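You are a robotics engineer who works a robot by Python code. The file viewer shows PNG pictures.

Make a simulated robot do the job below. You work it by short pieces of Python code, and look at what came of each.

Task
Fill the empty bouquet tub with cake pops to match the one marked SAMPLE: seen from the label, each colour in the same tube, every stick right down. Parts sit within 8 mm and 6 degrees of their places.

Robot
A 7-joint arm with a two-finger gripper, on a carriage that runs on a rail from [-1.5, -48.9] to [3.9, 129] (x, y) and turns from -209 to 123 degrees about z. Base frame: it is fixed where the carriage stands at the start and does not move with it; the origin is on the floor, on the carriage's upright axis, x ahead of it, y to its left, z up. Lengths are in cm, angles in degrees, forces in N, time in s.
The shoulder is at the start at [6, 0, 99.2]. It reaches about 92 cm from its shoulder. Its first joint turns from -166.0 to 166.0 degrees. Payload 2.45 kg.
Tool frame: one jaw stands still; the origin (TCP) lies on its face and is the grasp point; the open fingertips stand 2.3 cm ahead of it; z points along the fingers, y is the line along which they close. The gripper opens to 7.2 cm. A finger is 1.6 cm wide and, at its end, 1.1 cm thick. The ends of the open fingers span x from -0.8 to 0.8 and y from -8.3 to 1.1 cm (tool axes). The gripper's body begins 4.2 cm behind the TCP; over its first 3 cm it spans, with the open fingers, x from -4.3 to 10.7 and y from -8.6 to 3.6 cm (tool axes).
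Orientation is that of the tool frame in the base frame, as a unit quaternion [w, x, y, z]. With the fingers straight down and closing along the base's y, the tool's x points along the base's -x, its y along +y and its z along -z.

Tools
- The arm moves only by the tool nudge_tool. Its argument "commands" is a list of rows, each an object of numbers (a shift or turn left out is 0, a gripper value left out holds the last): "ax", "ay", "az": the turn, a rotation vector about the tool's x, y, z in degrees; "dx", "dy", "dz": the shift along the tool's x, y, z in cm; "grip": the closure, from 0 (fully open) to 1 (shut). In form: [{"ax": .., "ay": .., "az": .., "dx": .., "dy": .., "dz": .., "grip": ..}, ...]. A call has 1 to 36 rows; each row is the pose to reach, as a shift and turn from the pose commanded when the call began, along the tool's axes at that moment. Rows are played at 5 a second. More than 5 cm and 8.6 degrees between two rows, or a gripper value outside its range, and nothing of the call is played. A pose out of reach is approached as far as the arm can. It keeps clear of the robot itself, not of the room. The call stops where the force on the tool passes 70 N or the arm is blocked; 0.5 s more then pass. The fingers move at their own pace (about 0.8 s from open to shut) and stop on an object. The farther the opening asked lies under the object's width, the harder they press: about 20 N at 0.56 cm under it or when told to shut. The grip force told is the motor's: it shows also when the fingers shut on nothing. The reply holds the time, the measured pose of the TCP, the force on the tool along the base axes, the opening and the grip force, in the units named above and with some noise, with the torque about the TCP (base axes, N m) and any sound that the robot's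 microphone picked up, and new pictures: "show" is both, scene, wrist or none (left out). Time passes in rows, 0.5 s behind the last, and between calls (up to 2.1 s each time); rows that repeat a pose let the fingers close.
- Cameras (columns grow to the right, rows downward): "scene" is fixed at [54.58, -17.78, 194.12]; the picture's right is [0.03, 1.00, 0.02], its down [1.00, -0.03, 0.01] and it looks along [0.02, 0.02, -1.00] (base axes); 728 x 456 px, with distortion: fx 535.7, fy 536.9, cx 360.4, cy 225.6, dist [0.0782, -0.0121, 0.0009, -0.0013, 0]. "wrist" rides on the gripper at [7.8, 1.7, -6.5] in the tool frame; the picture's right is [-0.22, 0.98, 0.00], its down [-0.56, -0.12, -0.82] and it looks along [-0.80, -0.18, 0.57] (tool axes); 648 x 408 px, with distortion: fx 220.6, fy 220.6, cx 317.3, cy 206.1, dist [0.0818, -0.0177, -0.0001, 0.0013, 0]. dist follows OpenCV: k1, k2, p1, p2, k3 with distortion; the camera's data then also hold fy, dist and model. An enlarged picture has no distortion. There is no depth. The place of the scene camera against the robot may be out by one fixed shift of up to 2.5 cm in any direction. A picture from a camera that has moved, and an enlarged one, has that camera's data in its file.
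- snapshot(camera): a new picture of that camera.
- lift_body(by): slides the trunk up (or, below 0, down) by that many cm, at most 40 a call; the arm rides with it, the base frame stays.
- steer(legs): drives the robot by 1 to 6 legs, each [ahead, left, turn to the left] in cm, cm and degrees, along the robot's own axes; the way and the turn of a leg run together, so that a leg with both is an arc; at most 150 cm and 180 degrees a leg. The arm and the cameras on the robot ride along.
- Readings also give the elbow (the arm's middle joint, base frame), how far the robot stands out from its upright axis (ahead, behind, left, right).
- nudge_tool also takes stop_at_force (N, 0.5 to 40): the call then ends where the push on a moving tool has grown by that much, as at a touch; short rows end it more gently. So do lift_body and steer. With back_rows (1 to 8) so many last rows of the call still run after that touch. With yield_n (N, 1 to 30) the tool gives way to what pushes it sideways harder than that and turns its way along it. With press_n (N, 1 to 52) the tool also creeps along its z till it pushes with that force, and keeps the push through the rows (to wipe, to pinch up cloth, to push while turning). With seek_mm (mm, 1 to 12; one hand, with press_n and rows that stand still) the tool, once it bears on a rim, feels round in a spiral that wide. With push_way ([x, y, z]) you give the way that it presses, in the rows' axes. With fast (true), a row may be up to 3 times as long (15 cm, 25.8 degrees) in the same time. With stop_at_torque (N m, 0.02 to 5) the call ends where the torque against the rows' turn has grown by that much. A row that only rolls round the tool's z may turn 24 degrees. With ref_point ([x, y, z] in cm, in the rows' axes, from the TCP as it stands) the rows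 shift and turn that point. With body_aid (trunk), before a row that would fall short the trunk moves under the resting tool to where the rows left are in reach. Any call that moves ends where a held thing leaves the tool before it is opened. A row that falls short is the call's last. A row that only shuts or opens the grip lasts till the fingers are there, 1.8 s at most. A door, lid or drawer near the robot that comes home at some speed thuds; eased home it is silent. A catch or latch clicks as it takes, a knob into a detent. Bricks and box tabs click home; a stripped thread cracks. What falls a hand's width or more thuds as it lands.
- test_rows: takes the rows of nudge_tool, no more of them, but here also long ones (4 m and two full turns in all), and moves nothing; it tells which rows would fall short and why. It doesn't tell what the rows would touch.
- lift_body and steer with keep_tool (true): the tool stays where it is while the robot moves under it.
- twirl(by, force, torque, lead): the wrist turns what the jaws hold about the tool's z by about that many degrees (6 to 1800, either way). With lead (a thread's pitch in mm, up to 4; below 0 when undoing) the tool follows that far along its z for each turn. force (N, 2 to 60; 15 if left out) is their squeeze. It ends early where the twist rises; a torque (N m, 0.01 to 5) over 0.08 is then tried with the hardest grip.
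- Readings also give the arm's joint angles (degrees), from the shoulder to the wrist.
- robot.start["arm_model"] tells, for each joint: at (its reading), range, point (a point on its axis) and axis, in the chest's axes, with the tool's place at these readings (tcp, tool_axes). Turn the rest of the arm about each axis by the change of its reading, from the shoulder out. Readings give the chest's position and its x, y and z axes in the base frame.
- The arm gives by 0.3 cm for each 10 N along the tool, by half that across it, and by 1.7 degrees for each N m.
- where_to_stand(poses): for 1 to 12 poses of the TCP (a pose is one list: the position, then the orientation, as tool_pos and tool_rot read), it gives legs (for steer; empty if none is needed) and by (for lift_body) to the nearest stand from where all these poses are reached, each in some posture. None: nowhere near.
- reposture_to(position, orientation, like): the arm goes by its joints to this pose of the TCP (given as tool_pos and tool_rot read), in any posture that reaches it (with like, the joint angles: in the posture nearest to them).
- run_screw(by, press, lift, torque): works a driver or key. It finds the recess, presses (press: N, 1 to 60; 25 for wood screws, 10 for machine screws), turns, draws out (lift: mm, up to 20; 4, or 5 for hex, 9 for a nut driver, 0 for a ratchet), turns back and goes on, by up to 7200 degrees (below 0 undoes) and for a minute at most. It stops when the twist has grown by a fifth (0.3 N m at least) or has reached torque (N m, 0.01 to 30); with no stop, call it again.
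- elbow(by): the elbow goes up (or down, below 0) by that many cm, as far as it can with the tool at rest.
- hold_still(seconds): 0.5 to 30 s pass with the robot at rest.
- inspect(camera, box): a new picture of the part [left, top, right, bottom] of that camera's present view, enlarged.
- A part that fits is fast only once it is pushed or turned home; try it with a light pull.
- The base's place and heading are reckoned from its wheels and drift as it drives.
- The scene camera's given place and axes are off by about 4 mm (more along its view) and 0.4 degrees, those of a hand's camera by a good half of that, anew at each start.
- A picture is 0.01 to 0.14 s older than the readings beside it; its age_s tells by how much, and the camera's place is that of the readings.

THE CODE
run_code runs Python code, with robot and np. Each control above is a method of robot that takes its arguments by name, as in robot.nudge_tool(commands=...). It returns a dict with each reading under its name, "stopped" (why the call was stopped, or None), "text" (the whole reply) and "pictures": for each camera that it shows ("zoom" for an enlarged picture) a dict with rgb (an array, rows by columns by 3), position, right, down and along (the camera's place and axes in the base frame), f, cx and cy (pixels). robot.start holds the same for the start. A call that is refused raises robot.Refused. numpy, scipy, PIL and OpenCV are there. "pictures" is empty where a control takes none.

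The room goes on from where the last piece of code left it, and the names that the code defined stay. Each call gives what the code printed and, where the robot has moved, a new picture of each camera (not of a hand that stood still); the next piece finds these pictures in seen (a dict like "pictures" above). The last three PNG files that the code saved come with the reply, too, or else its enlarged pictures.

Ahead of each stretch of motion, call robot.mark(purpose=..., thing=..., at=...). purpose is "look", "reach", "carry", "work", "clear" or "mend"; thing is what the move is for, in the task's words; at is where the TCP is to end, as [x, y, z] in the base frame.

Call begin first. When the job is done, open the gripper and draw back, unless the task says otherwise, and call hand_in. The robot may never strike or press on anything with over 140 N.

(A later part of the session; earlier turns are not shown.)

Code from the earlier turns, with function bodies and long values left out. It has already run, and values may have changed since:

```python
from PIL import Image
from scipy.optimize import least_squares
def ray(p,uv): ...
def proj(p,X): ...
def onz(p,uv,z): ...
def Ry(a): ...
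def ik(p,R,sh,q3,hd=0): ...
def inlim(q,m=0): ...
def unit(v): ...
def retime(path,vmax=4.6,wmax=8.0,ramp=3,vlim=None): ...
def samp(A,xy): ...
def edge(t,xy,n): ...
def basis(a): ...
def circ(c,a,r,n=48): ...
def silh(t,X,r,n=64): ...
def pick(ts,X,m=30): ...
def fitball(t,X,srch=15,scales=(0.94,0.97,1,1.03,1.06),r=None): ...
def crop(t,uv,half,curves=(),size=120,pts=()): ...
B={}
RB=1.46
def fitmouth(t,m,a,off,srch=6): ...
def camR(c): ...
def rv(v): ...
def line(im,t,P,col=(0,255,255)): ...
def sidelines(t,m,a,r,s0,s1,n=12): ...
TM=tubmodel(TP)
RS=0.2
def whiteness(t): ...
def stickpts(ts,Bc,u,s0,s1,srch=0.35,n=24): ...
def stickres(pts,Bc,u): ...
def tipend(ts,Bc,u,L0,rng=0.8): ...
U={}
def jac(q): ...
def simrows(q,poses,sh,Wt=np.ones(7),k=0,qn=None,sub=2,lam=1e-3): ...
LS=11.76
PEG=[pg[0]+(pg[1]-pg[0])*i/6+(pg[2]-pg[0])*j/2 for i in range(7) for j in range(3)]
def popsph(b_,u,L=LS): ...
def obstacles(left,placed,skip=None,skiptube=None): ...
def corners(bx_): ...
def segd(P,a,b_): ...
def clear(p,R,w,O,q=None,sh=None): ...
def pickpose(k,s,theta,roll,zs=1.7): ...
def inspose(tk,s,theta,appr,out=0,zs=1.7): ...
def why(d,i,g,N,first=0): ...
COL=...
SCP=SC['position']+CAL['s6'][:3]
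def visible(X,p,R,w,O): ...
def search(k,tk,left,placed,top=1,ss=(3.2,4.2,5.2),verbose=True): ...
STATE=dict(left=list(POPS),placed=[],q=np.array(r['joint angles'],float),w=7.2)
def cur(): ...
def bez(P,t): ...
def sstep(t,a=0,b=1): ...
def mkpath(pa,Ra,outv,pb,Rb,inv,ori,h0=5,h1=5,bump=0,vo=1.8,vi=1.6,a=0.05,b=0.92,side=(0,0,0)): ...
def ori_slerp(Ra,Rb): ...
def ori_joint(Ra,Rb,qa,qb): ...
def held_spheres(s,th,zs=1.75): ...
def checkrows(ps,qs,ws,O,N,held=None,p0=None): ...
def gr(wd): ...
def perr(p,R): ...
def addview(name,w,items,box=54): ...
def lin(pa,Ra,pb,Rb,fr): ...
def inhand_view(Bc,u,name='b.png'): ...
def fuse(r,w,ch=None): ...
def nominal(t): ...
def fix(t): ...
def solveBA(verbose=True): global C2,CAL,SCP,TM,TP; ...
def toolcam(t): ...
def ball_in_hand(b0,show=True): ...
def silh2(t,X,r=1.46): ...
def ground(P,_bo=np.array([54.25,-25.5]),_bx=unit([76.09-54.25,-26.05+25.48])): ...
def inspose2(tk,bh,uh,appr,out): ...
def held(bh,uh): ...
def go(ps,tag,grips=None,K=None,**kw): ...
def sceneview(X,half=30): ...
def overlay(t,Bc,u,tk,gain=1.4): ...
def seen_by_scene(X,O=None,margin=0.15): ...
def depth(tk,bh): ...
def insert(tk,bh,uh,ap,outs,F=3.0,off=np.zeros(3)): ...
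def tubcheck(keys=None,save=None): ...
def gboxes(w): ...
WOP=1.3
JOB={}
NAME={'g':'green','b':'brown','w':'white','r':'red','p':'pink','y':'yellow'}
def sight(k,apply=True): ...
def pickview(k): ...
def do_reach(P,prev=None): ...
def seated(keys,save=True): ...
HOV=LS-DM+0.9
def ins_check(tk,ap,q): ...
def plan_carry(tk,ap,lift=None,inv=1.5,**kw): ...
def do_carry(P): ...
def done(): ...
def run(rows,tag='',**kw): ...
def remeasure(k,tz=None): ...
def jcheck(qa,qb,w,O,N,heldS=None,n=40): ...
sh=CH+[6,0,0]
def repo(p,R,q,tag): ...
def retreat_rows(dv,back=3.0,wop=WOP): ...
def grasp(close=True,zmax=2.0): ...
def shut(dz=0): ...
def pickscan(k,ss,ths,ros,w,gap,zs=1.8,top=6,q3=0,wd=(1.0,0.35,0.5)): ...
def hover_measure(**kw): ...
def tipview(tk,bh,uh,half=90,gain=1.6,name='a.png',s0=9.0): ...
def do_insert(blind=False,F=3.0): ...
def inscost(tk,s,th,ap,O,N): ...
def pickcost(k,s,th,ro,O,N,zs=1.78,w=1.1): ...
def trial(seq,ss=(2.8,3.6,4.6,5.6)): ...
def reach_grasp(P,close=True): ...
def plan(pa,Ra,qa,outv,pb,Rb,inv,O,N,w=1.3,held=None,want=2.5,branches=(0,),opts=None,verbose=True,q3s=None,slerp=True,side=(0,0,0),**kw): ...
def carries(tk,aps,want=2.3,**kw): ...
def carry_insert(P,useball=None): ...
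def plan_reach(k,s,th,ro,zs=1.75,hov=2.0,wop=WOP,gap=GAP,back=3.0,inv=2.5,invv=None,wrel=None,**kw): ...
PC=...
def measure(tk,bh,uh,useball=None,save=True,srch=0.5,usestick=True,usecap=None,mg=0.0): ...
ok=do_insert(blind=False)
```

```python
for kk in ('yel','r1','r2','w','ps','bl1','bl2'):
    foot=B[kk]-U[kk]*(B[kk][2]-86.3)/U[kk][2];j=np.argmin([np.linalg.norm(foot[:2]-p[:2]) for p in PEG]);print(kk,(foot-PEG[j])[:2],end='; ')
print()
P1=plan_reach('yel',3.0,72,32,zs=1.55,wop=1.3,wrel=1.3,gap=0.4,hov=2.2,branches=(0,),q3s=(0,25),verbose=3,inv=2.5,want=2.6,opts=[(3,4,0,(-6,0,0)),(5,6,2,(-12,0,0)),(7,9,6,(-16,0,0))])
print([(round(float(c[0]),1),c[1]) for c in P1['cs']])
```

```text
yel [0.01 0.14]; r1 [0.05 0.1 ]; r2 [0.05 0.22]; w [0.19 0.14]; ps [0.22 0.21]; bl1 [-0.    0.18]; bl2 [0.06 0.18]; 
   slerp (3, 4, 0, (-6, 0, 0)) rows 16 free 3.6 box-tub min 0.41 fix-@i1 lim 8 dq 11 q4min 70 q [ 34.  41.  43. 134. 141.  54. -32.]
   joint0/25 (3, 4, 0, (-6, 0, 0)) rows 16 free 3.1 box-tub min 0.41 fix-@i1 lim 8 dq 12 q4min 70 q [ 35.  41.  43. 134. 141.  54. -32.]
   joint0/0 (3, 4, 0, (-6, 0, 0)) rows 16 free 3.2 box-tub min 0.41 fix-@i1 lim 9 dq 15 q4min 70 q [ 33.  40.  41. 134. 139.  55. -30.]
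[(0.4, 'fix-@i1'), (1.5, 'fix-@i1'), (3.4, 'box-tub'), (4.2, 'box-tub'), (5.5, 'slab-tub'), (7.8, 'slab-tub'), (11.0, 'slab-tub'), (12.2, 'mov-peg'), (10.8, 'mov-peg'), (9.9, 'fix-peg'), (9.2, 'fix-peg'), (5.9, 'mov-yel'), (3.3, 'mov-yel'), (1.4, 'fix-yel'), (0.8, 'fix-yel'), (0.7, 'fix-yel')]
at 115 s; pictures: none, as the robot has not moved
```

```python
reach_grasp(P1,close=False)
```

```text
[reach yel] t=119.4 p=[56.44 -6.08 94.59] F=[-0.2, -0.6, -1.3] w=1.26 q=[ 34.  41.  42. 134. 140.  55. -32.] tr=11.5 stop=None 
     err [-0.02  0.08 -0.17] [-0.07 -0.07  0.04]
  sight yel: expected [ 2.95 -0.55  2.78] off [0.02 0.06 0.02] size-range -0.33 q 0.62
  seated i1: off [ 0.16  0.25 -0.04] |0.30| scale 1.004 q 0.56
  tub shift [-0. -0.] turn 0.02 n 12 spread [0. 0.]
[down yel] t=120.8 p=[58.19 -4.97 94.03] F=[0.5, 0.7, -0.6] w=1.26 q=[ 31.  42.  41. 131. 142.  54. -32.] tr=11.5 stop=None 
     err [ 0.01  0.01 -0.02] [-0.11 -0.06  0.04]
  sight yel: expected [ 2.86 -0.52  0.62] off [0.01 0.02 0.01] size-range -0.22 q 0.45
  stick crosses the fingers at [ 0.   -0.51  1.55] dir [ 0.95  0.   -0.31]
at 121 s; pictures: scene, wrist, b.png, a.png
```

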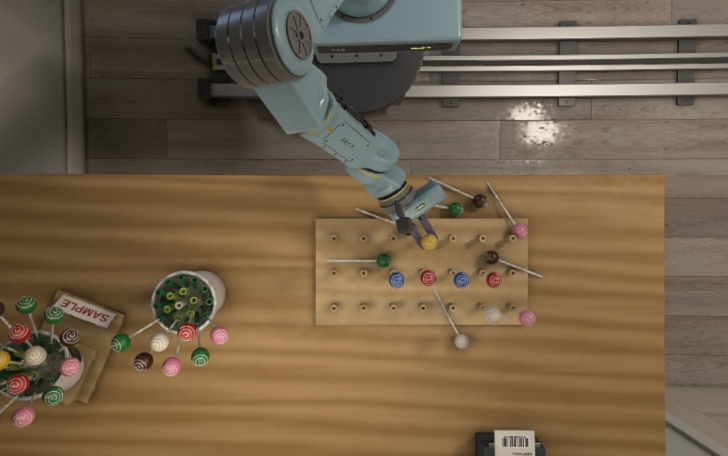

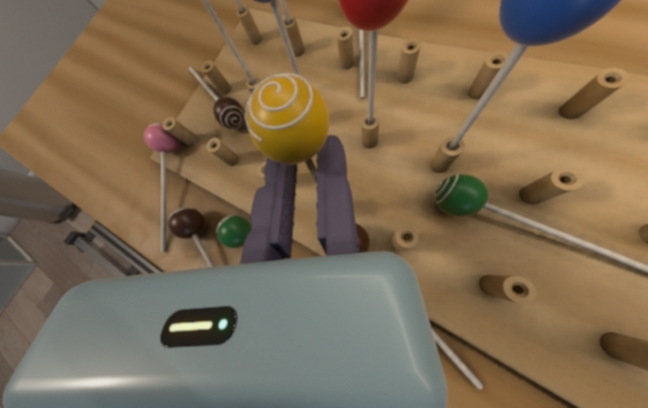

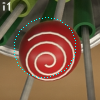

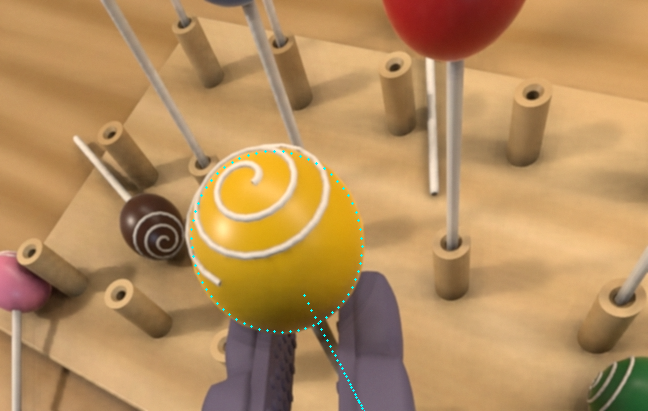

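```python
def after_standing():
    k=JOB['k'];t=sceneview(B[k],38);c_,s_,q_=fitball(t,B[k],16,(.97,1,1.03));Bn=onz(t,c_,B[k][2]);foot=B[k]-10.5*U[k]
    print('  head moved',Bn-B[k],'q %.2f'%q_,'in tool',(Bn-STATE['p'])@STATE['R'])
    if q_>0.4 and np.linalg.norm(Bn-B[k])<0.7:
        U[k]=unit(Bn-foot);B[k]=Bn;uh=U[k]@STATE['R'];print('  stick in tool',uh);uh[1]=0;JOB['uh']=unit(uh)
def bias():
    JOB['bh']=JOB['bh']+[0.03,0,0.08]
    if U[JOB['k']][2]<.9: JOB['uh']=Ry(0.45)@JOB['uh']
print(Ry(0.45)@np.array([1.,0,0])*100)
r=shut();after_standing();bias()
PC=carries('c',(10,20),branches=(0,),want=2.4)
```

```text
[100.     0.    -0.79]
[close yel] t=121.4 p=[58.02 -4.78 94.14] F=[-1.3, -0.2, 2.5] w=0.4 q=[ 30.  42.  41. 131. 142.  54. -32.] tr=11.5 stop=None 
     err [ 0.03 -0.11  0.08] [ 0.01 -0.04 -0.01]
  in hand: expected [ 2.8  -0.13  0.68] seen [ 2.87 -0.07  0.53] q 0.44 -> [ 2.77 -0.11  0.68] theta 72.0
  head moved [ 0.04 -0.07  0.  ] q 0.50 in tool [ 2.8  -0.18  0.68]
  stick in tool [ 0.95  0.01 -0.31]
   joint0/20 (5, 3, 0, (-6, 0, 0)) rows 16 free 2.6 pop-@i1 min -0.71 pop-peg lim 16 dq 13 q4min 80 q [64. 45. 43. 81. 60. 30. 64.]
    ap 10 in 1.5 mov-@i1, out 1.6 mov-@i1, lim 59 vis 1.3
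   joint0/20 (5, 3, 0, (-6, 0, 0)) rows 16 free 2.5 pop-@i1 min -0.71 pop-peg lim 16 dq 12 q4min 72 q [61. 47. 37. 74. 47. 47. 65.]
    ap 20 in 1.7 fix-@i2, out 1.8 fix-@i2, lim 67 vis 1.3
at 121 s; pictures: scene, wrist, a.png
```

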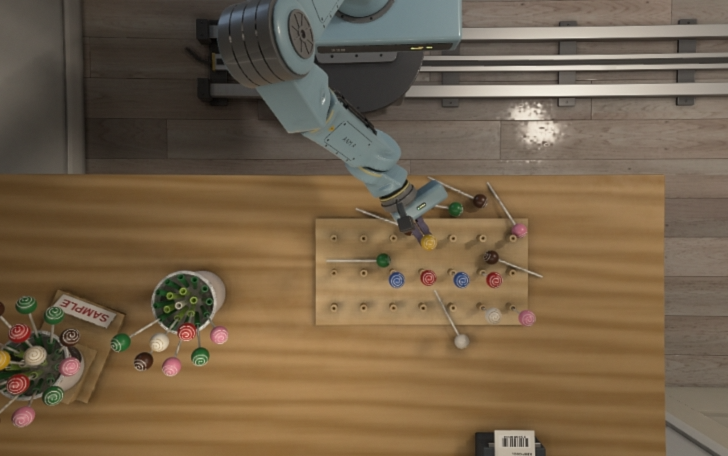

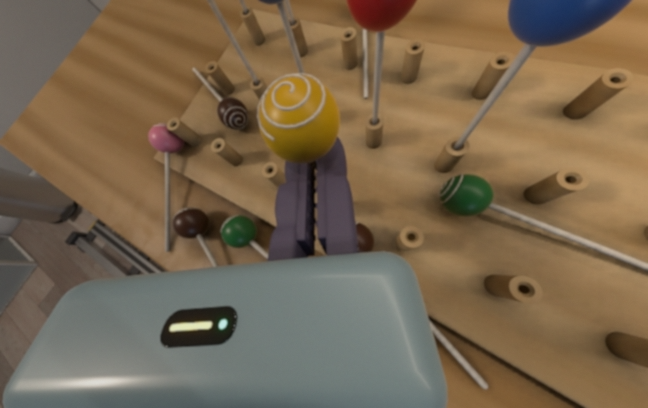

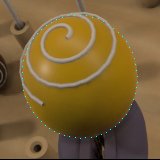

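```python
r=do_carry(PC[20])
```

```text
[carry yel] t=125.0 p=[ 67.4  -49.8  109.55] F=[0.7, -1.2, -0.8] w=0.4 q=[62. 48. 37. 74. 47. 47. 64.] tr=11.5 stop=None 
     err [-0.02 -0.13 -0.1 ] [ 0.03 -0.26  0.12]
  slip in hand [ 0.02 -0.02  0.01] range -0.02 q 0.42
  measure c: ball yes stick n 22 cap True score 5.0 tr [-0.02 -0.06] dB tool [-0.04 -0.02 -0.09] du [-0.01 -0.21 -0.02] tip h 0.83 lat [-0.07 -0.12  0.  ] ang 0.30
at 125 s; pictures: scene, wrist, h.png
```

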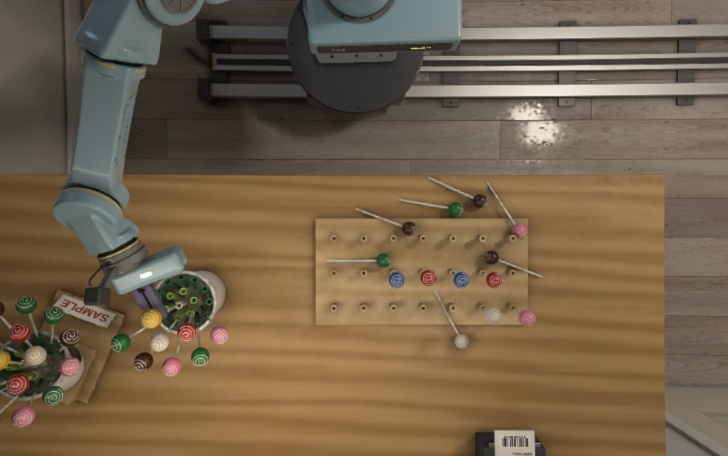

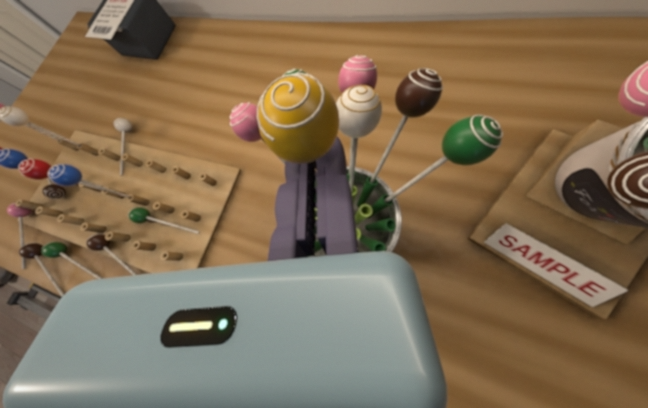

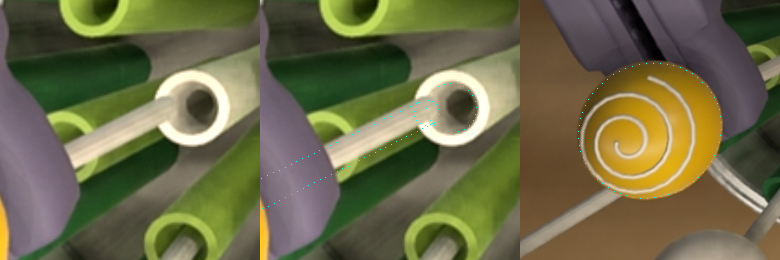

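```python
ok=do_insert(blind=False);print(ok)
def standscan(k,ths,ros,q3s=(0,20,40,60),w=1.2):
    O,N=obstacles(STATE['left'],STATE['placed'],k)
    for th in ths:
        for ro in ros:
            p,R=pickpose(k,3.0,th,ro,1.55);txt=''
            for q3 in q3s:
                sol=ik(p,R,sh,q3)
                if sol: txt+=f' | {q3}: '+' '.join(str(x[4:].round().astype(int)) for x in sol if inlim(x,3))
            d,i,g=clear(p+R[:,1]*.3,R,w,O);print(k,th,ro,why(d,i,g,N),'g %.1f'%g.min(),txt)
if ok:
    done();standscan('r2',(70,),(-10,0,15,25,30,35,40));standscan('r1',(70,),(15,20,25,30))
    O2,N2=obstacles(STATE['left'],STATE['placed'],None,'i3')
    for th in (70,80): print(th,[(ap,)+(lambda c:(c[2],round(float(c[3]),1)) if c else ())(inscost('i3',3,th,ap,O2,N2)) for ap in (-20,0,10,20,30)])
Image.new('RGB',(8,8)).save('a.png')
```

```text
[insert c] t=128.7 p=[ 67.56 -49.56 105.31] F=[-1.0, -0.6, 0.2] w=0.4 q=[62. 51. 39. 76. 50. 44. 59.] tr=11.5 stop=stopped in row 16: the force on the tool changed by as much as was ask 
     err [0.04 0.09 0.43] [0.07 0.09 0.13]
     ball 8.31 over mouth, lat [0.05 0.09 0.  ], axial force 0.2, side [-1.  -0.6  0. ] torque [-0.06, -0.07, 0.01]
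  tub shift [-0. -0.] turn 0.02 n 5 spread [0. 0.]
  slip in hand [ 0.   -0.03 -0.01]
True
r2 70 -10 fixb-bl2 3.3 g 7.1  | 0: [-138   55  -41] [ 71 -55 168] | 20: [-143   67  -54] [ 73 -67 163] | 40: [-151   80  -68] [ 74 -80 158] | 60: [ 74 -96 153]
r2 70 0 fixb-bl2 2.9 g 7.0  | 0: [-155   51  -31] | 20: [-155   60  -46] [ 57 -60 166] | 40: [-159   71  -62] [ 61 -71 157] | 60: [ 63 -85 147]
r2 70 15 slab-bl2 2.0 g 7.0  | 0:  | 20:  | 40: [ 38 -57 158] | 60: [ 44 -66 140]
r2 70 25 slab-bl2 1.0 g 6.9  | 0: [157  49  -6] [   3  -49 -161] | 20:  | 40: [ 20 -48 161] | 60: [ 31 -53 137]
r2 70 30 slab-bl2 0.5 g 6.9  | 0: [147  50  -2] [  -6  -50 -156] | 20: [156  46 -18] | 40: [ 10 -44 164] | 60: [ 24 -46 136]
r2 70 35 slab-bl2 -0.0 g 6.8  | 0: [138  51   2] [ -15  -51 -151] | 20: [146  45 -12] [ -11  -45 -169] | 40: [158  40 -33] [ -1 -40 168] | 60: [ 16 -39 136]
r2 70 40 slab-bl2 -0.5 g 6.8  | 0: [128  53   6] [ -24  -53 -146] | 20: [136  44  -6] [ -21  -44 -163] | 40: [148  37 -25] | 60: [  7 -32 138]
r1 70 15 slab-bl1 2.3 g 6.7  | 0: [155  59 -11] [   6  -59 -159] | 20:  | 40: [ 19 -57 167] | 60: [ 28 -60 144]
r1 70 20 slab-bl1 1.8 g 6.7  | 0: [146  59  -8] [  -2  -59 -156] | 20: [153  55 -22] | 40: [  9 -53 168] | 60: [ 21 -53 143]
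r1 70 25 slab-bl1 1.4 g 6.7  | 0: [137  60  -5] [ -11  -60 -153] | 20: [144  54 -17] [  -7  -54 -169] | 40: [154  49 -35] | 60: [ 13 -46 143]
r1 70 30 slab-bl1 0.9 g 6.6  | 0: [128  61  -2] [ -19  -61 -149] | 20: [135  53 -13] [ -17  -53 -165] | 40: [145  45 -29] | 60: [  4 -40 144]
70 [(-20, 'movb-@c 0.0', -1.0), (0, 'movb-@c 0.9', -1.0), (10, 'movb-@c 1.2', -1.0), (20, 'mov-@c 1.4', -1.0), (30, 'mov-@c 1.4', -1.0)]
80 [(-20, 'movb-@c 0.3', -1.0), (0, 'movb-@c 1.1', -1.0), (10, 'mov-@c 1.4', -1.0), (20, 'mov-@c 1.4', -1.0), (30, 'mov-@c 1.3', -1.0)]
at 129 s; pictures: scene, wrist, a.png
```

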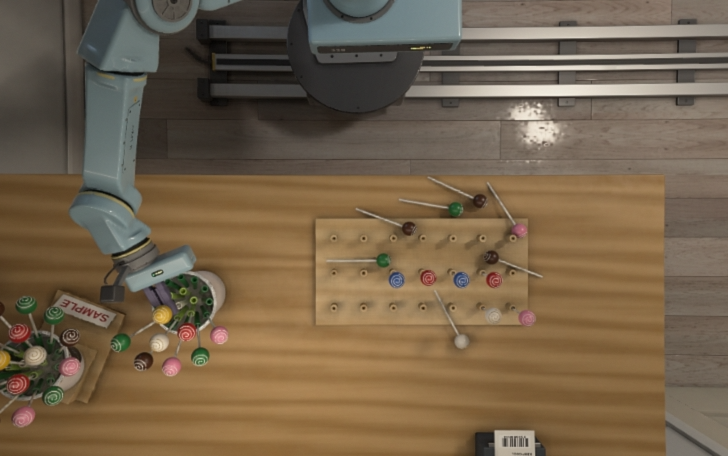

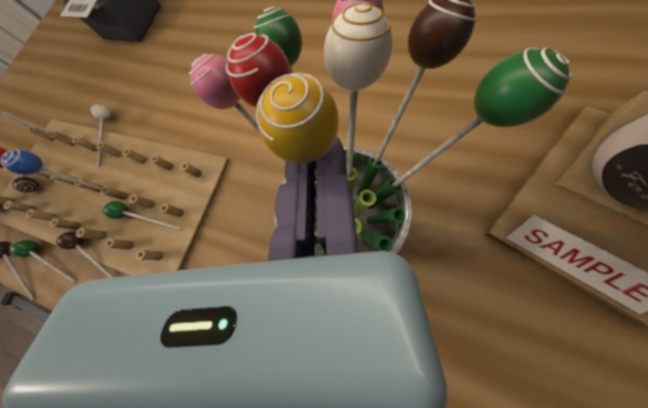

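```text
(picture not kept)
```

```python
P1=plan_reach('r2',3.0,72,5,zs=1.55,wop=1.25,wrel=1.25,gap=0.4,hov=2.2,branches=(1,),q3s=(40,50,60),verbose=4,inv=3,want=2.6,opts=[(3,4,2,(-6,0,0)),(5,6,4,(-12,0,0)),(7,9,8,(-16,0,0))])
print([(round(float(c[0]),1),c[1]) for c in P1['cs']]);print(P1['qs'][::2].round())
qg=simrows(P1['qs'][-1],[(JOB['pg'],JOB['Rg']),(JOB['pg']+[0,0,4.5],JOB['Rg'])],sh);print(qg)
```

```text
slerp (3, 4, 2, (-6, 0, 0)) rows 19 free 2.7 fix-@c min 0.22 fix-@c lim -30 dq 22 q4min 76 q [ -2.  43.  34. 117. 194.  68. -52.]
   joint1/40 (3, 4, 2, (-6, 0, 0)) rows 19 free 2.8 fix-@c min 0.22 fix-@c lim -28 dq 28 q4min 76 q [-33.  39.  -9. 117. 192.  53. -19.]
   joint1/60 (3, 4, 2, (-6, 0, 0)) rows 19 free 2.8 fix-@c min 0.22 fix-@c lim -29 dq 27 q4min 76 q [-28.  38.  -1. 117. 193.  55. -25.]
   joint1/50 (3, 4, 2, (-6, 0, 0)) rows 19 free 2.8 fix-@c min 0.22 fix-@c lim -29 dq 28 q4min 76 q [-30.  38.  -4. 117. 193.  54. -22.]
[(0.2, 'fix-@c'), (0.6, 'fix-@c'), (1.8, 'fix-@c'), (4.3, 'fix-@c'), (7.8, 'fix-tub'), (10.0, 'fix-tub'), (13.0, 'fix-@o1'), (14.9, 'mov-peg'), (12.2, 'mov-bl1'), (9.0, 'mov-bl1'), (7.0, 'mov-bl1'), (6.0, 'fix-bl1'), (5.5, 'fix-r1'), (5.0, 'fix-r1'), (4.2, 'fix-bl2'), (3.2, 'mov-r2'), (1.4, 'fix-r2'), (0.8, 'fix-r2'), (0.7, 'fix-r2')]
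[[ 63.  51.  38.  76.  50.  45.  59.]
 [ 68.  47.  41.  85.  53.  43.  55.]
 [ 75.  42.  54. 105.  79.  28.  36.]
 [ 70.  35.  53. 120. 117.  31.   3.]
 [ 55.  28.  44. 130. 140.  43. -14.]
 [ 36.  26.  39. 135. 160.  53. -28.]
 [ 19.  29.  37. 135. 178.  62. -39.]
 [  3.  36.  36. 128. 191.  70. -48.]
 [ -2.  42.  34. 119. 194.  69. -52.]
 [ -2.  43.  34. 117. 194.  68. -52.]]
[[ -2.08  45.88  33.64 112.4  194.6   66.38 -53.38]
 [ -0.72  40.77  35.55 111.75 200.84  61.07 -55.55]]
at 129 s; pictures: none, as the robot has not moved
```

```python
def plan_reach_j(k,s,th,ro,br,q3s,zs=1.55,gap=0.4,wop=1.25,dvs=((-2,2,1),(-3,3,3),(-4,4,6)),pres=((4,0),(5,2),(6,4),(7,7)),want=2.5):
    pg_,Rg=pickpose(k,s,th,ro,zs);O,N=obstacles(STATE['left'],STATE['placed']);c=[]
    for dv in dvs:
        ps=retreat_rows(np.array(dv,float),3.0,wop);qs=simrows(STATE['q'],ps,sh);c0=min(checkrows(ps[4:],qs[4:],[wop]*len(ps),O,N))
        for back,up in pres:
            for q3 in q3s:
                ph=pg_+Rg@np.array([0,gap,-back])+[0,0,up];sol=ik(ph,Rg,sh,q3)
                if not sol or not inlim(sol[br],8) or sol[br][3]<26: continue
                qg=simrows(sol[br],lin(ph,Rg,pg_,Rg,[.5,1])+[(pg_+[0,0,4.5],Rg)],sh)
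                if not all(inlim(x,6) for x in qg): continue
                cl,tx=jcheck(qs[-1],sol[br],wop,O,N)
                c.append((20*max(0,want-cl)**2+0.3*(np.linalg.norm(dv)+back+up)+0.02*np.abs(sol[br]-qs[-1]).max()+.02*abs(q3),dict(ps=ps,ph=ph,Rg=Rg,qb=sol[br],wop=wop),f'dv {dv} ret {c0[0]:.1f} {c0[1]} pre {back},{up} q {sol[br].round()} {tx}'))
    c.sort(key=lambda x:x[0]);[print('  ',x[2]) for x in c[:3]]
    JOB.clear();JOB.update(k=k,s=s,th=th,ro=ro,zs=zs,gap=gap,pg=pg_,Rg=Rg);return c[0][1]
def reach_grasp_j(P,close=True):
    prev=STATE['placed'][-1];k=JOB['k']
    robot.mark(purpose='clear',thing=NAME[COL[prev]]+' cake pop',at=P['ps'][-1][0].round(1).tolist());r=go(P['ps'],'release',[gr(P['wop'])]*len(P['ps']))
    if r['stopped']: return False
    robot.mark(purpose='reach',thing=NAME[k[0]]+' cake pop',at=JOB['pg'].round(1).tolist());r=repo(P['ph'],P['Rg'],P['qb'],'to '+k)
    e,im=sight(k);seated([prev]);tubcheck()
    if np.linalg.norm(e)<0.3 and r['stopped'] is None: return grasp(close) is not None
    pickview(k);print('HOLD: look first');return False
def retreat_rows(dv,back=3.0,wop=WOP):
    p0,R0_=STATE['p'],STATE['R'];p1=p0+R0_@np.array([0,(wop-.4)/2-.05,-.3]);A=p1-R0_[:,2]*back
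    path=[(p1+(A-p1)*t,R0_) for t in np.linspace(0,1,8,endpoint=False)]+[(bez([A,A-R0_[:,2]*1.5,A+dv],t),R0_) for t in np.linspace(0,1,20)]
    return [(p0,R0_),(p1,R0_)]+retime(path,3.0,8,2)
PJ=plan_reach_j('r2',3.0,72,5,1,(40,50,60))
```

```text
dv (-4, 4, 6) ret 2.1 fix-@c pre 7,7 q [  9.  33.  50. 122.  62. -66. 155.] clear 1.7 mov-r1 at 29/40, dev 9.8, sink 1.8, dq [ -62.   -5.    8.   33.    8. -113.   96.]
   dv (-4, 4, 6) ret 2.1 fix-@c pre 7,7 q [ 15.  38.  60. 122.  64. -73. 151.] clear 1.6 fix-r1 at 30/40, dev 10.1, sink 2.0, dq [ -56.    0.   18.   33.   11. -119.   92.]
   dv (-4, 4, 6) ret 2.1 fix-@c pre 7,7 q [  2.  30.  40. 122.  59. -61. 159.] clear 1.5 mov-r1 at 29/40, dev 9.7, sink 2.0, dq [ -69.   -8.   -2.   33.    5. -108.  100.]
at 129 s; pictures: none, as the robot has not moved
```

```python
PJ=plan_reach_j('r2',3.0,72,5,1,(42,52),dvs=((-4,4,6),(-6,6,10),(-10,8,8),(-8,10,14)),pres=((6,5),(7,7),(10,6),(9,9)),want=3.5)
```

```text
dv (-4, 4, 6) ret 2.1 fix-@c pre 9,9 q [  4.  25.  42. 124.  62. -58. 156.] clear 3.6 fix-bl1 at 26/40, dev 9.7, sink 2.4, dq [ -67.  -13.   -0.   35.    8. -105.   98.]
   dv (-4, 4, 6) ret 2.1 fix-@c pre 9,9 q [ 11.  28.  52. 124.  64. -63. 153.] clear 3.9 fix-bl1 at 26/40, dev 9.7, sink 2.2, dq [ -60.  -10.   10.   35.   11. -110.   95.]
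   dv (-6, 6, 10) ret 2.0 fix-@c pre 9,9 q [  4.  25.  42. 124.  62. -58. 156.] clear 4.8 fix-bl1 at 26/40, dev 9.5, sink 1.4, dq [ -70.   -7.   -1.   32.    8. -107.   96.]
at 129 s; pictures: none, as the robot has not moved
```

```python
def reach_grasp_j(P,close=True,hov=2.2):
    prev=STATE['placed'][-1];k=JOB['k']
    robot.mark(purpose='clear',thing=NAME[COL[prev]]+' cake pop',at=P['ps'][-1][0].round(1).tolist());r=go(P['ps'],'release',[gr(P['wop'])]*len(P['ps']))
    if r['stopped']: return False
    robot.mark(purpose='reach',thing=NAME[k[0]]+' cake pop',at=JOB['pg'].round(1).tolist());r=repo(P['ph'],P['Rg'],P['qb'],'to '+k)
    if r['stopped']: return False
    Rg=JOB['Rg'];ph=JOB['pg']+Rg@np.array([0,JOB['gap'],-hov])
    if np.linalg.norm(ph-STATE['p'])>3:
        O,N=obstacles(STATE['left'],STATE['placed'],k);O=np.vstack([O,[*B[k],RB]]);N=N+[k]
        Q=plan(STATE['p'],STATE['R'],STATE['q'],[0,0,0],ph,Rg,-Rg[:,2]*1.5,O,N,w=P['wop'],branches=(),opts=[(1,1.5,0),(1,3,0)],want=1.5)
        if min(Q['cs'])[0]<0.5 or Q['lm']<3: print('HOLD');return False
        r=go(Q['ps'],'in to '+k)
    e,im=sight(k);seated([prev]);tubcheck()
    if np.linalg.norm(e)<0.3 and r['stopped'] is None: return grasp(close) is not None
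    pickview(k);print('HOLD: look first');return False
def bias():
    JOB['bh']=JOB['bh']+[0.02,0,0.04]
    if U[JOB['k']][2]<.9: JOB['uh']=Ry(0.45)@JOB['uh']
if reach_grasp_j(PJ):
    after_standing();bias();PC=carries('i3',(10,20),branches=(0,1),q3s=(25,45),want=2.4,opts=[(6,3,4,(-10,0,0)),(8,4,8,(-18,0,0)),(10,5,12,(-24,-4,0))])
```

```text
[release] t=131.2 p=[ 60.81 -46.94 112.41] F=[0.0, -0.2, 0.4] w=1.26 q=[70. 38. 42. 90. 54. 47. 58.] tr=11.5 stop=None 
     err [0.07 0.05 0.08] [ 0.05  0.01 -0.06]
[to r2] t=135.1 p=[ 56.68   6.42 106.03] err [ 0.03 -0.09 -0.07] [-0.03  0.26 -0.19] F=[0.2, -0.1, -0.9] w=1.26 q=[  2.  24.  40. 124.  62. -58. 157.] tr=11.5 stop=None
   slerp (1, 1.5, 0) rows 6 free 3.5 fix-r2 min 0.74 fix-r2 lim 7 dq 6 q4min 117 q [ -0.  44.  36. 117.  52. -69. 164.]
[in to r2] t=136.7 p=[63.02  7.13 94.85] F=[-0.3, 0.6, -0.3] w=1.26 q=[ -1.  44.  35. 117.  52. -69. 164.] tr=11.5 stop=None 
     err [-0.01  0.01  0.05] [-0.09 -0.11 -0.17]
  sight r2: expected [ 2.83 -0.6   2.84] off [ 0.02 -0.01  0.01] size-range -0.16 q 0.57
  seated c: off [ 0.02  0.27 -0.09] |0.28| scale 1.019 q 0.54
  tub shift [-0. -0.] turn 0.02 n 9 spread [0. 0.]
[down r2] t=138.0 p=[65.03  7.41 94.02] F=[0.3, 0.2, 0.5] w=1.26 q=[ -1.  46.  35. 113.  50. -67. 163.] tr=11.5 stop=None 
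     err [-0.06  0.03 -0.03] [-0.08 -0.05  0.26]
  sight r2: expected [ 2.87 -0.51  0.64] off [0.04 0.03 0.04] size-range -0.22 q 0.44
  stick crosses the fingers at [ 0.   -0.48  1.61] dir [ 0.95  0.   -0.31]
[close r2] t=138.7 p=[65.05  7.72 94.02] F=[0.6, 0.3, 0.5] w=0.39 q=[ -1.  46.  35. 113.  50. -67. 162.] tr=11.5 stop=None 
     err [ 0.06 -0.02 -0.01] [-0.03 -0.04  0.25]
  in hand: expected [ 2.91 -0.13  0.65] seen [ 3.02 -0.09  0.48] q 0.48 -> [ 2.92 -0.12  0.63] theta 72.0
  head moved [ 0.   -0.08  0.  ] q 0.58 in tool [ 2.91 -0.08  0.65]
  stick in tool [ 0.95  0.01 -0.31]
   joint0/45 (10, 5, 12, (-24, -4, 0)) rows 22 free -0.1 pop-@c min -0.68 pop-peg lim 10 dq 17 q4min 64 q [ 71.  63.  68.  66.  -3.  33. 118.]
    ap 10 in 1.5 movb-@c, out 1.3 movb-@c, lim 51 vis -1.0
   joint0/25 (10, 5, 12, (-24, -4, 0)) rows 22 free -0.0 pop-@c min -0.68 pop-peg lim 10 dq 21 q4min 54 q [46. 53.  3. 56. 57. 75. 70.]
    ap 20 in 1.7 mov-@i2, out 1.4 mov-@c, lim 54 vis -1.0
at 139 s; pictures: scene, wrist, b.png, a.png
```

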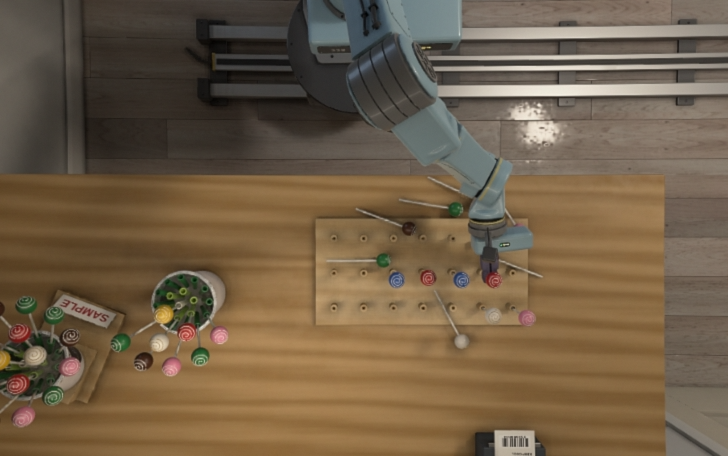

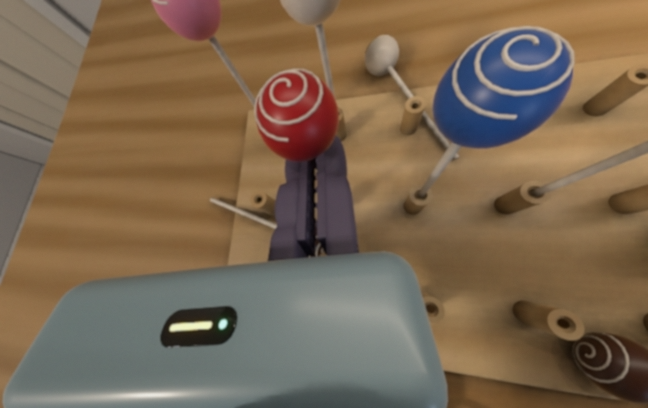

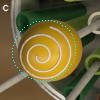

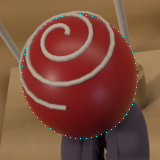

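```python
def mkpath(pa,Ra,outv,pb,Rb,inv,ori,h0=5,h1=5,bump=0,vo=1.8,vi=1.6,a=0.05,b=0.92,side=(0,0,0),back1=0,back0=0,c1v=(0,0,0),c0v=(0,0,0)):
    path=[];vl=[];A=pa+outv;Bp=pb+inv;no=np.linalg.norm(outv);ni=np.linalg.norm(inv)
    if no>0:
        for t in np.linspace(0,1,8,endpoint=False): path.append((pa+t*outv,Ra));vl.append(vo*(1+.6*t))
    c0=A+(unit(outv)*h0 if no>0 else (Bp-A)*.15);c1=Bp+(unit(inv)*h1 if ni>0 else (A-Bp)*.15)
    c1b=c1-back1*unit(Rb[:,2]*[1,1,0.0001])+np.array(c1v);c0b=c0-back0*unit(Ra[:,2]*[1,1,0.0001])+np.array(c0v)
    mid=(c0b+c1b)/2+np.array([0,0,bump])+side
    CP=[A,c0]+([c0b] if back0 or np.any(c0v) else [])+[mid]+([c1b] if back1 or np.any(c1v) else [])+[c1,Bp]
    for t in np.linspace(0,1,80):
        path.append((bez(CP,t),ori(sstep(t,a if no>0 else 0,b if ni>0 else 1))));vl.append(min(4.7,(vo*1.6+12*t) if no>0 else 9,(vi*1.6+12*(1-t)) if ni>0 else 9))
    if ni>0:
        for t in np.linspace(0,1,9)[1:]: path.append((Bp-t*inv,Rb));vl.append(vi*(1.6-.6*t))
    return path,np.array(vl)
def plan_carry(tk,ap,lift=None,inv=1.2,**kw):
    bh,uh=JOB['bh'],JOB['uh'];k=JOB['k'];O,N=obstacles([x for x in STATE['left'] if x!=k],STATE['placed'])
    if U[k][2]>.9:
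        own=np.array([n=='peg' for n in N])&(np.linalg.norm(O[:,:2]-B[k][:2],axis=1)<1.2);O=O[~own];N=[n for n,o in zip(N,own) if not o]
    ph,Rh=inspose2(tk,bh,uh,ap,HOV)
    if lift is None: lift=U[k]*4.2 if U[k][2]>.9 else np.array([0,0,3.])
    P=plan(STATE['p'],STATE['R'],STATE['q'],lift,ph,Rh,TM[tk][1]*inv,O,N,w=0.4,held=held(bh,uh)[:-1],**kw)
    P.update(tk=tk,ap=ap);print('    ap',ap,ins_check(tk,ap,P['qs'][-1]));return P
CO2=[(4,1,2,(-4,0,0),dict(back1=12,b=.85)),(5,1.5,5,(-8,0,0),dict(back1=18,b=.82)),(6,1.5,8,(-10,0,0),dict(back1=24,back0=8,b=.8)),(8,2,12,(-12,0,0),dict(back1=28,back0=12,b=.78))]
PC=carries('i3',(10,20),branches=(0,),q3s=(10,30,50),want=2.0,opts=CO2)
for ap,P in PC.items(): print(ap,[(round(float(c[0]),1),c[1]) for c in P['cs']],P['qs'][::3].round())
```

```text
joint0/10 (6, 1.5, 8, (-10, 0, 0), {'back1': 24, 'back0': 8, 'b': 0.8}) rows 23 free 2.7 mov-@c min 0.78 pop-ground lim 10 dq 33 q4min 64 q [ 68.  58.  57.  66.  17.  35. 104.]
    ap 10 in 1.5 movb-@c, out 1.3 movb-@c, lim 56 vis -1.0
   joint0/30 (6, 1.5, 8, (-10, 0, 0), {'back1': 24, 'back0': 8, 'b': 0.8}) rows 23 free 2.9 pop-bl2 min 0.79 pop-ground lim 8 dq 22 q4min 54 q [ 70.  73.  81.  56. -22.  50. 115.]
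    ap 20 in 1.7 mov-@i2, out 1.4 mov-@c, lim 42 vis -1.0
10 [(0.8, 'pop-ground'), (2.1, 'pop-ground'), (3.0, 'fixb-bl2'), (3.5, 'fix-bl2'), (3.3, 'pop-bl2'), (5.8, 'pop-bl2'), (7.7, 'pop-r1'), (10.1, 'pop-r1'), (11.8, 'pop-bl1'), (13.9, 'pop-bl1'), (15.2, 'pop-peg'), (15.7, 'pop-peg'), (16.9, 'pop-peg'), (18.0, 'pop-ground'), (15.4, 'pop-@c'), (12.5, 'pop-@c'), (9.8, 'pop-tub'), (6.8, 'pop-tub'), (4.9, 'pop-tub'), (2.7, 'mov-@c'), (2.2, 'mov-@c'), (1.3, 'pop-tube'), (1.0, 'pop-tube')] [[ -1.  46.  35. 112.  51. -66. 162.]
 [ -1.  36.  35. 112.  60. -56. 151.]
 [ 10.  17.  33. 121.  79. -31. 130.]
 [ 37.   6.  38. 127.  60.  -2. 127.]
 [ 90.  19.  76. 123.  43.   9. 120.]
 [ 92.  35.  70. 108.  31.  21. 109.]
 [ 81.  53.  64.  82.  21.  32. 101.]
 [ 67.  58.  56.  65.  17.  36. 104.]]
20 [(0.8, 'pop-ground'), (2.2, 'pop-ground'), (3.0, 'fixb-bl2'), (3.5, 'fix-bl2'), (3.1, 'pop-bl2'), (5.4, 'pop-bl2'), (7.2, 'pop-r1'), (9.4, 'pop-r1'), (10.9, 'pop-bl1'), (13.0, 'pop-bl1'), (14.4, 'pop-peg'), (15.0, 'pop-peg'), (16.5, 'pop-peg'), (17.8, 'pop-ground'), (14.9, 'pop-@c'), (12.2, 'pop-@c'), (9.5, 'pop-tub'), (6.8, 'pop-tub'), (5.0, 'pop-tub'), (3.3, 'mov-@c'), (2.2, 'mov-@c'), (1.3, 'pop-tube'), (1.0, 'pop-tube')] [[ -1.  46.  35. 112.  51. -66. 162.]
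 [  0.  36.  36. 113.  58. -55. 153.]
 [ 16.  18.  38. 124.  59. -28. 145.]
 [ 68.  15.  70. 128.  17.  -8. 164.]
 [ 93.  34.  85. 121.   1.   7. 152.]
 [ 95.  53.  85. 103. -11.  26. 136.]
 [ 82.  69.  85.  73. -20.  45. 118.]
 [ 69.  72.  81.  56. -22.  50. 115.]]
at 139 s; pictures: none, as the robot has not moved
```

```python
def plan_carry_j(tk,ap,br=0,q3s=(10,),dvs=((-2,0,2),(-4,0,5),(-6,0,9),(-8,0,13)),pres=((5,1),(8,2),(11,4),(14,6)),want=2.8,lift=None):
    bh,uh=JOB['bh'],JOB['uh'];k=JOB['k'];O,N=obstacles([x for x in STATE['left'] if x!=k],STATE['placed']);H=held(bh,uh)[:-1]
    if U[k][2]>.9:
        own=np.array([n=='peg' for n in N])&(np.linalg.norm(O[:,:2]-B[k][:2],axis=1)<1.2);O=O[~own];N=[n for n,o in zip(N,own) if not o]
    if lift is None: lift=U[k]*4.0 if U[k][2]>.9 else np.array([0,0,3.])
    ph,Rh=inspose2(tk,bh,uh,ap,HOV);p0,R0_=STATE['p'],STATE['R'];c=[];a=TM[tk][1]
    for dv in dvs:
        A=p0+lift;path=[(p0+lift*t,R0_) for t in np.linspace(0,1,8,endpoint=False)]+[(bez([A,A+unit(lift)*1.5,A+dv],t),R0_) for t in np.linspace(0,1,20)]
        ps=retime(path,3.5,8,2.5,np.r_[np.full(8,2.0),np.full(20,3.5)]);qs=simrows(STATE['q'],ps,sh);c0=min(checkrows(ps[2:],qs[2:],[.4]*len(ps),O,N,H))
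        for back,up in pres:
            pp_=ph+a*1.2-back*unit(Rh[:,2]*[1,1,0])+[0,0,up]
            for q3 in q3s:
                sol=ik(pp_,Rh,sh,q3)
                if not sol or not inlim(sol[br],8): continue
                cl,tx=jcheck(qs[-1],sol[br],.4,O,N,H)
                c.append((20*max(0,want-cl)**2+0.3*(np.linalg.norm(dv)+back+up)+0.02*np.abs(sol[br]-qs[-1]).max()+.02*abs(q3),dict(ps=ps,pp=pp_,ph=ph,Rh=Rh,qb=sol[br],tk=tk,ap=ap,O=O,N=N,H=H),f'dv {dv} lift {c0[0]:.1f} {c0[1]} pre {back},{up} q {sol[br].round()} {tx}'))
    c.sort(key=lambda x:x[0]);[print('  ',x[2]) for x in c[:2]];P=c[0][1]
    Q=way_in(P,P['pp'],P['Rh'],P['qb']);print('    ap',ap,ins_check(tk,ap,Q['qs'][-1]));return P
def way_in(P,p,R,q): return plan(p,R,q,[0,0,0],P['ph'],P['Rh'],TM[P['tk']][1]*1.0,P['O'],P['N'],w=.4,held=P['H'],branches=(),opts=[(1,1,0),(1,2,0),(1,3,1)],want=1.5)
def do_carry_j(P):
    tk,ap=P['tk'],P['ap'];JOB.update(tk=tk,ap=ap);STATE['tk']=tk;k=JOB['k'];assert COL[tk]==k[0]
    robot.mark(purpose='carry',thing=NAME[k[0]]+' cake pop',at=inspose2(tk,JOB['bh'],JOB['uh'],ap,0)[0].round(1).tolist())
    r=go(P['ps'],'lift '+k);assert r['stopped'] is None
    r=repo(P['pp'],P['Rh'],P['qb'],'swing '+k);assert r['stopped'] is None
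    Q=way_in(P,STATE['p'],STATE['R'],STATE['q']);assert min(Q['cs'])[0]>0.5
    r=go(Q['ps'],'over '+tk);hover_measure();return r
PCJ=plan_carry_j('i3',15,q3s=(5,20))
```

```text
dv (-8, 0, 13) lift 3.0 fixb-bl2 pre 14,6 q [67. 40. 20. 70. 45. 74. 72.] clear 2.5 pop-r1 at 9/40, dev 14.5, sink 1.7, dq [ 66.  21. -19. -49. -22. 123. -75.]
   dv (-8, 0, 13) lift 3.0 fixb-bl2 pre 14,6 q [59. 39.  5. 70. 51. 81. 67.] clear 1.8 pop-r1 at 9/40, dev 14.5, sink 2.5, dq [ 58.  20. -34. -49. -16. 131. -80.]
   slerp (1, 1, 0) rows 7 free 3.9 pop-@c min 0.96 pop-tube lim 58 dq 4 q4min 60 q [53. 51. 20. 62. 51. 59. 77.]
    ap 15 in 1.6 mov-@i2, out 1.4 mov-@c, lim 60 vis -1.0
at 139 s; pictures: none, as the robot has not moved
```

```python
CO3=[(h0,1.5,bump,(sx,0,0),dict(back1=b1,b=bb)) for h0,bump,sx,b1,bb in [(12,8,-4,18,.8),(14,12,0,20,.8),(12,10,-8,18,.7),(16,10,-4,22,.85)]]
PC={}
for ap in (12,20):
  for j,op in enumerate(CO3):
    PC[ap,j]=plan_carry('i3',ap,want=2.3,verbose=1,branches=(0,),q3s=(0,25),opts=[op],slerp=False)
```

```text
joint0/25 (12, 1.5, 8, (-4, 0, 0), {'back1': 18, 'b': 0.8}) rows 22 free 0.3 pop-bl2 min 0.30 pop-bl2 lim 10 dq 10 q4min 63 q [59. 52. 33. 64. 44. 49. 84.]
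    ap 12 in 1.5 mov-@i2, out 1.4 mov-@c, lim 62 vis -1.0
   joint0/0 (14, 1.5, 12, (0, 0, 0), {'back1': 20, 'b': 0.8}) rows 22 free 0.3 pop-bl2 min 0.34 pop-bl2 lim 3 dq 26 q4min 63 q [ 72.  75.  90.  64. 156. -40. -20.]
    ap 12 in 1.5 mov-@i2, out 1.4 mov-@c, lim 8 vis -1.0
   joint0/25 (12, 1.5, 10, (-8, 0, 0), {'back1': 18, 'b': 0.7}) rows 22 free 0.8 pop-bl2 min 0.79 pop-ground lim 10 dq 20 q4min 63 q [41. 49. -4. 64. 66. 68. 71.]
    ap 12 in 1.5 mov-@i2, out 1.4 mov-@c, lim 62 vis -1.0
   joint0/25 (16, 1.5, 10, (-4, 0, 0), {'back1': 22, 'b': 0.85}) rows 23 free 1.0 pop-bl2 min 0.79 pop-ground lim 10 dq 30 q4min 63 q [ 38.  49. -10.  64.  69.  71.  69.]
    ap 12 in 1.5 mov-@i2, out 1.4 mov-@c, lim 62 vis -1.0
   joint0/25 (12, 1.5, 8, (-4, 0, 0), {'back1': 18, 'b': 0.8}) rows 22 free 0.2 pop-bl2 min 0.22 pop-bl2 lim 10 dq 12 q4min 54 q [63. 60. 48. 56. 23. 55. 89.]
    ap 20 in 1.7 mov-@i2, out 1.4 mov-@c, lim 54 vis -1.0
   joint0/25 (14, 1.5, 12, (0, 0, 0), {'back1': 20, 'b': 0.8}) rows 22 free 0.2 pop-bl2 min 0.24 pop-bl2 lim 10 dq 28 q4min 54 q [42. 53. -5. 56. 61. 79. 68.]
    ap 20 in 1.7 mov-@i2, out 1.4 mov-@c, lim 54 vis -1.0
   joint0/25 (12, 1.5, 10, (-8, 0, 0), {'back1': 18, 'b': 0.7}) rows 22 free 0.7 pop-bl2 min 0.73 pop-bl2 lim 10 dq 13 q4min 54 q [57. 56. 31. 56. 38. 61. 80.]
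    ap 20 in 1.7 mov-@i2, out 1.4 mov-@c, lim 54 vis -1.0
   joint0/25 (16, 1.5, 10, (-4, 0, 0), {'back1': 22, 'b': 0.85}) rows 23 free 0.9 pop-bl2 min 0.79 pop-ground lim 10 dq 11 q4min 54 q [52. 54. 18. 56. 48. 68. 74.]
    ap 20 in 1.7 mov-@i2, out 1.4 mov-@c, lim 54 vis -1.0
at 139 s; pictures: none, as the robot has not moved
```

```python
CO3=[(h0,1.5,bump,(sx,0,0),dict(back1=b1,b=bb,back0=b0_)) for h0,bump,sx,b1,bb,b0_ in [(12,10,4,20,.8,9),(14,10,6,20,.85,10),(12,10,2,20,.72,8),(16,8,6,22,.85,12)]]
PC={}
for ap in (18,):
  for j,op in enumerate(CO3):
    PC[ap,j]=plan_carry('i3',ap,want=2.3,verbose=2,branches=(0,),q3s=(10,25,40),opts=[op],slerp=False)
```

```text
joint0/40 (12, 1.5, 10, (4, 0, 0), {'back1': 20, 'b': 0.8, 'back0': 9}) rows 22 free 2.8 pop-bl2 min 0.80 pop-ground lim 10 dq 21 q4min 57 q [ 68.  65.  65.  59.   3.  47. 103.]
   joint0/10 (12, 1.5, 10, (4, 0, 0), {'back1': 20, 'b': 0.8, 'back0': 9}) rows 22 free 2.8 pop-bl2 min 0.80 pop-ground lim 10 dq 24 q4min 57 q [ 70.  82. 103.  59. 151. -53. -19.]
    ap 18 in 1.6 mov-@i2, out 1.4 mov-@c, lim 50 vis -1.0
   joint0/40 (14, 1.5, 10, (6, 0, 0), {'back1': 20, 'b': 0.85, 'back0': 10}) rows 23 free 3.0 mov-@c min 0.79 pop-ground lim 10 dq 20 q4min 57 q [66. 61. 55. 59. 16. 49. 95.]
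   joint0/10 (14, 1.5, 10, (6, 0, 0), {'back1': 20, 'b': 0.85, 'back0': 10}) rows 23 free 3.0 mov-@c min 0.79 pop-ground lim 7 dq 25 q4min 57 q [ 70.  81.  99.  59. 155. -52. -22.]
    ap 18 in 1.6 mov-@i2, out 1.4 mov-@c, lim 54 vis -1.0
   joint0/40 (12, 1.5, 10, (2, 0, 0), {'back1': 20, 'b': 0.72, 'back0': 8}) rows 22 free 2.8 pop-bl2 min 0.81 pop-ground lim 10 dq 22 q4min 57 q [ 68.  65.  66.  59.   2.  47. 104.]
   joint0/10 (12, 1.5, 10, (2, 0, 0), {'back1': 20, 'b': 0.72, 'back0': 8}) rows 22 free 2.9 pop-bl2 min 0.81 pop-ground lim 10 dq 23 q4min 57 q [ 70.  84. 105.  59. 148. -54. -17.]
    ap 18 in 1.6 mov-@i2, out 1.4 mov-@c, lim 50 vis -1.0
   joint0/40 (16, 1.5, 8, (6, 0, 0), {'back1': 22, 'b': 0.85, 'back0': 12}) rows 23 free 3.2 mov-@c min 0.80 pop-ground lim 10 dq 26 q4min 57 q [65. 60. 53. 59. 18. 50. 94.]
   joint0/25 (16, 1.5, 8, (6, 0, 0), {'back1': 22, 'b': 0.85, 'back0': 12}) rows 23 free 3.2 mov-@c min 0.80 pop-ground lim 10 dq 34 q4min 57 q [ 70.  82. 102.  59. 151. -53. -19.]
    ap 18 in 1.6 mov-@i2, out 1.4 mov-@c, lim 55 vis -1.0
at 139 s; pictures: none, as the robot has not moved
```

```python
PCJ=plan_carry_j('i3',15,q3s=(15,25),dvs=((-8,-4,14),(-10,-10,12),(-10,-16,12),(-12,0,14),(-6,0,17)),pres=((8,2),(11,4),(14,6),(14,2)),want=3.6)
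```

```text
dv (-8, -4, 14) lift 3.0 fixb-bl2 pre 14,6 q [69. 41. 25. 70. 42. 71. 74.] clear 3.5 pop-bl1 at 11/40, dev 12.9, sink 1.6, dq [ 62.  26. -14. -51. -18. 114. -75.]
   dv (-10, -10, 12) lift 2.5 pop-bl2 pre 14,6 q [69. 41. 25. 70. 42. 71. 74.] clear 3.6 fix-@c at 31/40, dev 11.0, sink 1.6, dq [ 52.  29. -16. -60.  -1. 113. -88.]
   slerp (1, 1, 0) rows 7 free 3.9 pop-@c min 0.96 pop-tube lim 58 dq 4 q4min 60 q [55. 52. 24. 62. 48. 57. 79.]
    ap 15 in 1.6 mov-@i2, out 1.4 mov-@c, lim 60 vis -1.0
at 139 s; pictures: none, as the robot has not moved
```

```python
r=do_carry_j(PCJ)
```

```text
[lift r2] t=141.0 p=[ 57.21   3.66 111.93] F=[0.4, 0.5, 0.1] w=0.39 q=[  6.  15.  38. 122.  59. -43. 149.] tr=11.5 stop=None 
     err [ 0.07  0.02 -0.09] [-0.06 -0.07  0.1 ]
Traceback (most recent call last):
  File "code91", line 1, in <module>
    r=do_carry_j(PCJ)
  File "code87", line 25, in do_carry_j
    r=repo(P['pp'],P['Rh'],P['qb'],'swing '+k);assert r['stopped'] is None
  File "code46", line 3, in repo
    r=robot.reposture_to(position=[float(x) for x in p],orientation=R2q(R),like=[float(x) for x in q]);w=log(r,tag);pf,Rf=fuse(r,w)
Refused: it found no way there; nothing moved
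at 141 s; pictures: scene, wrist
```

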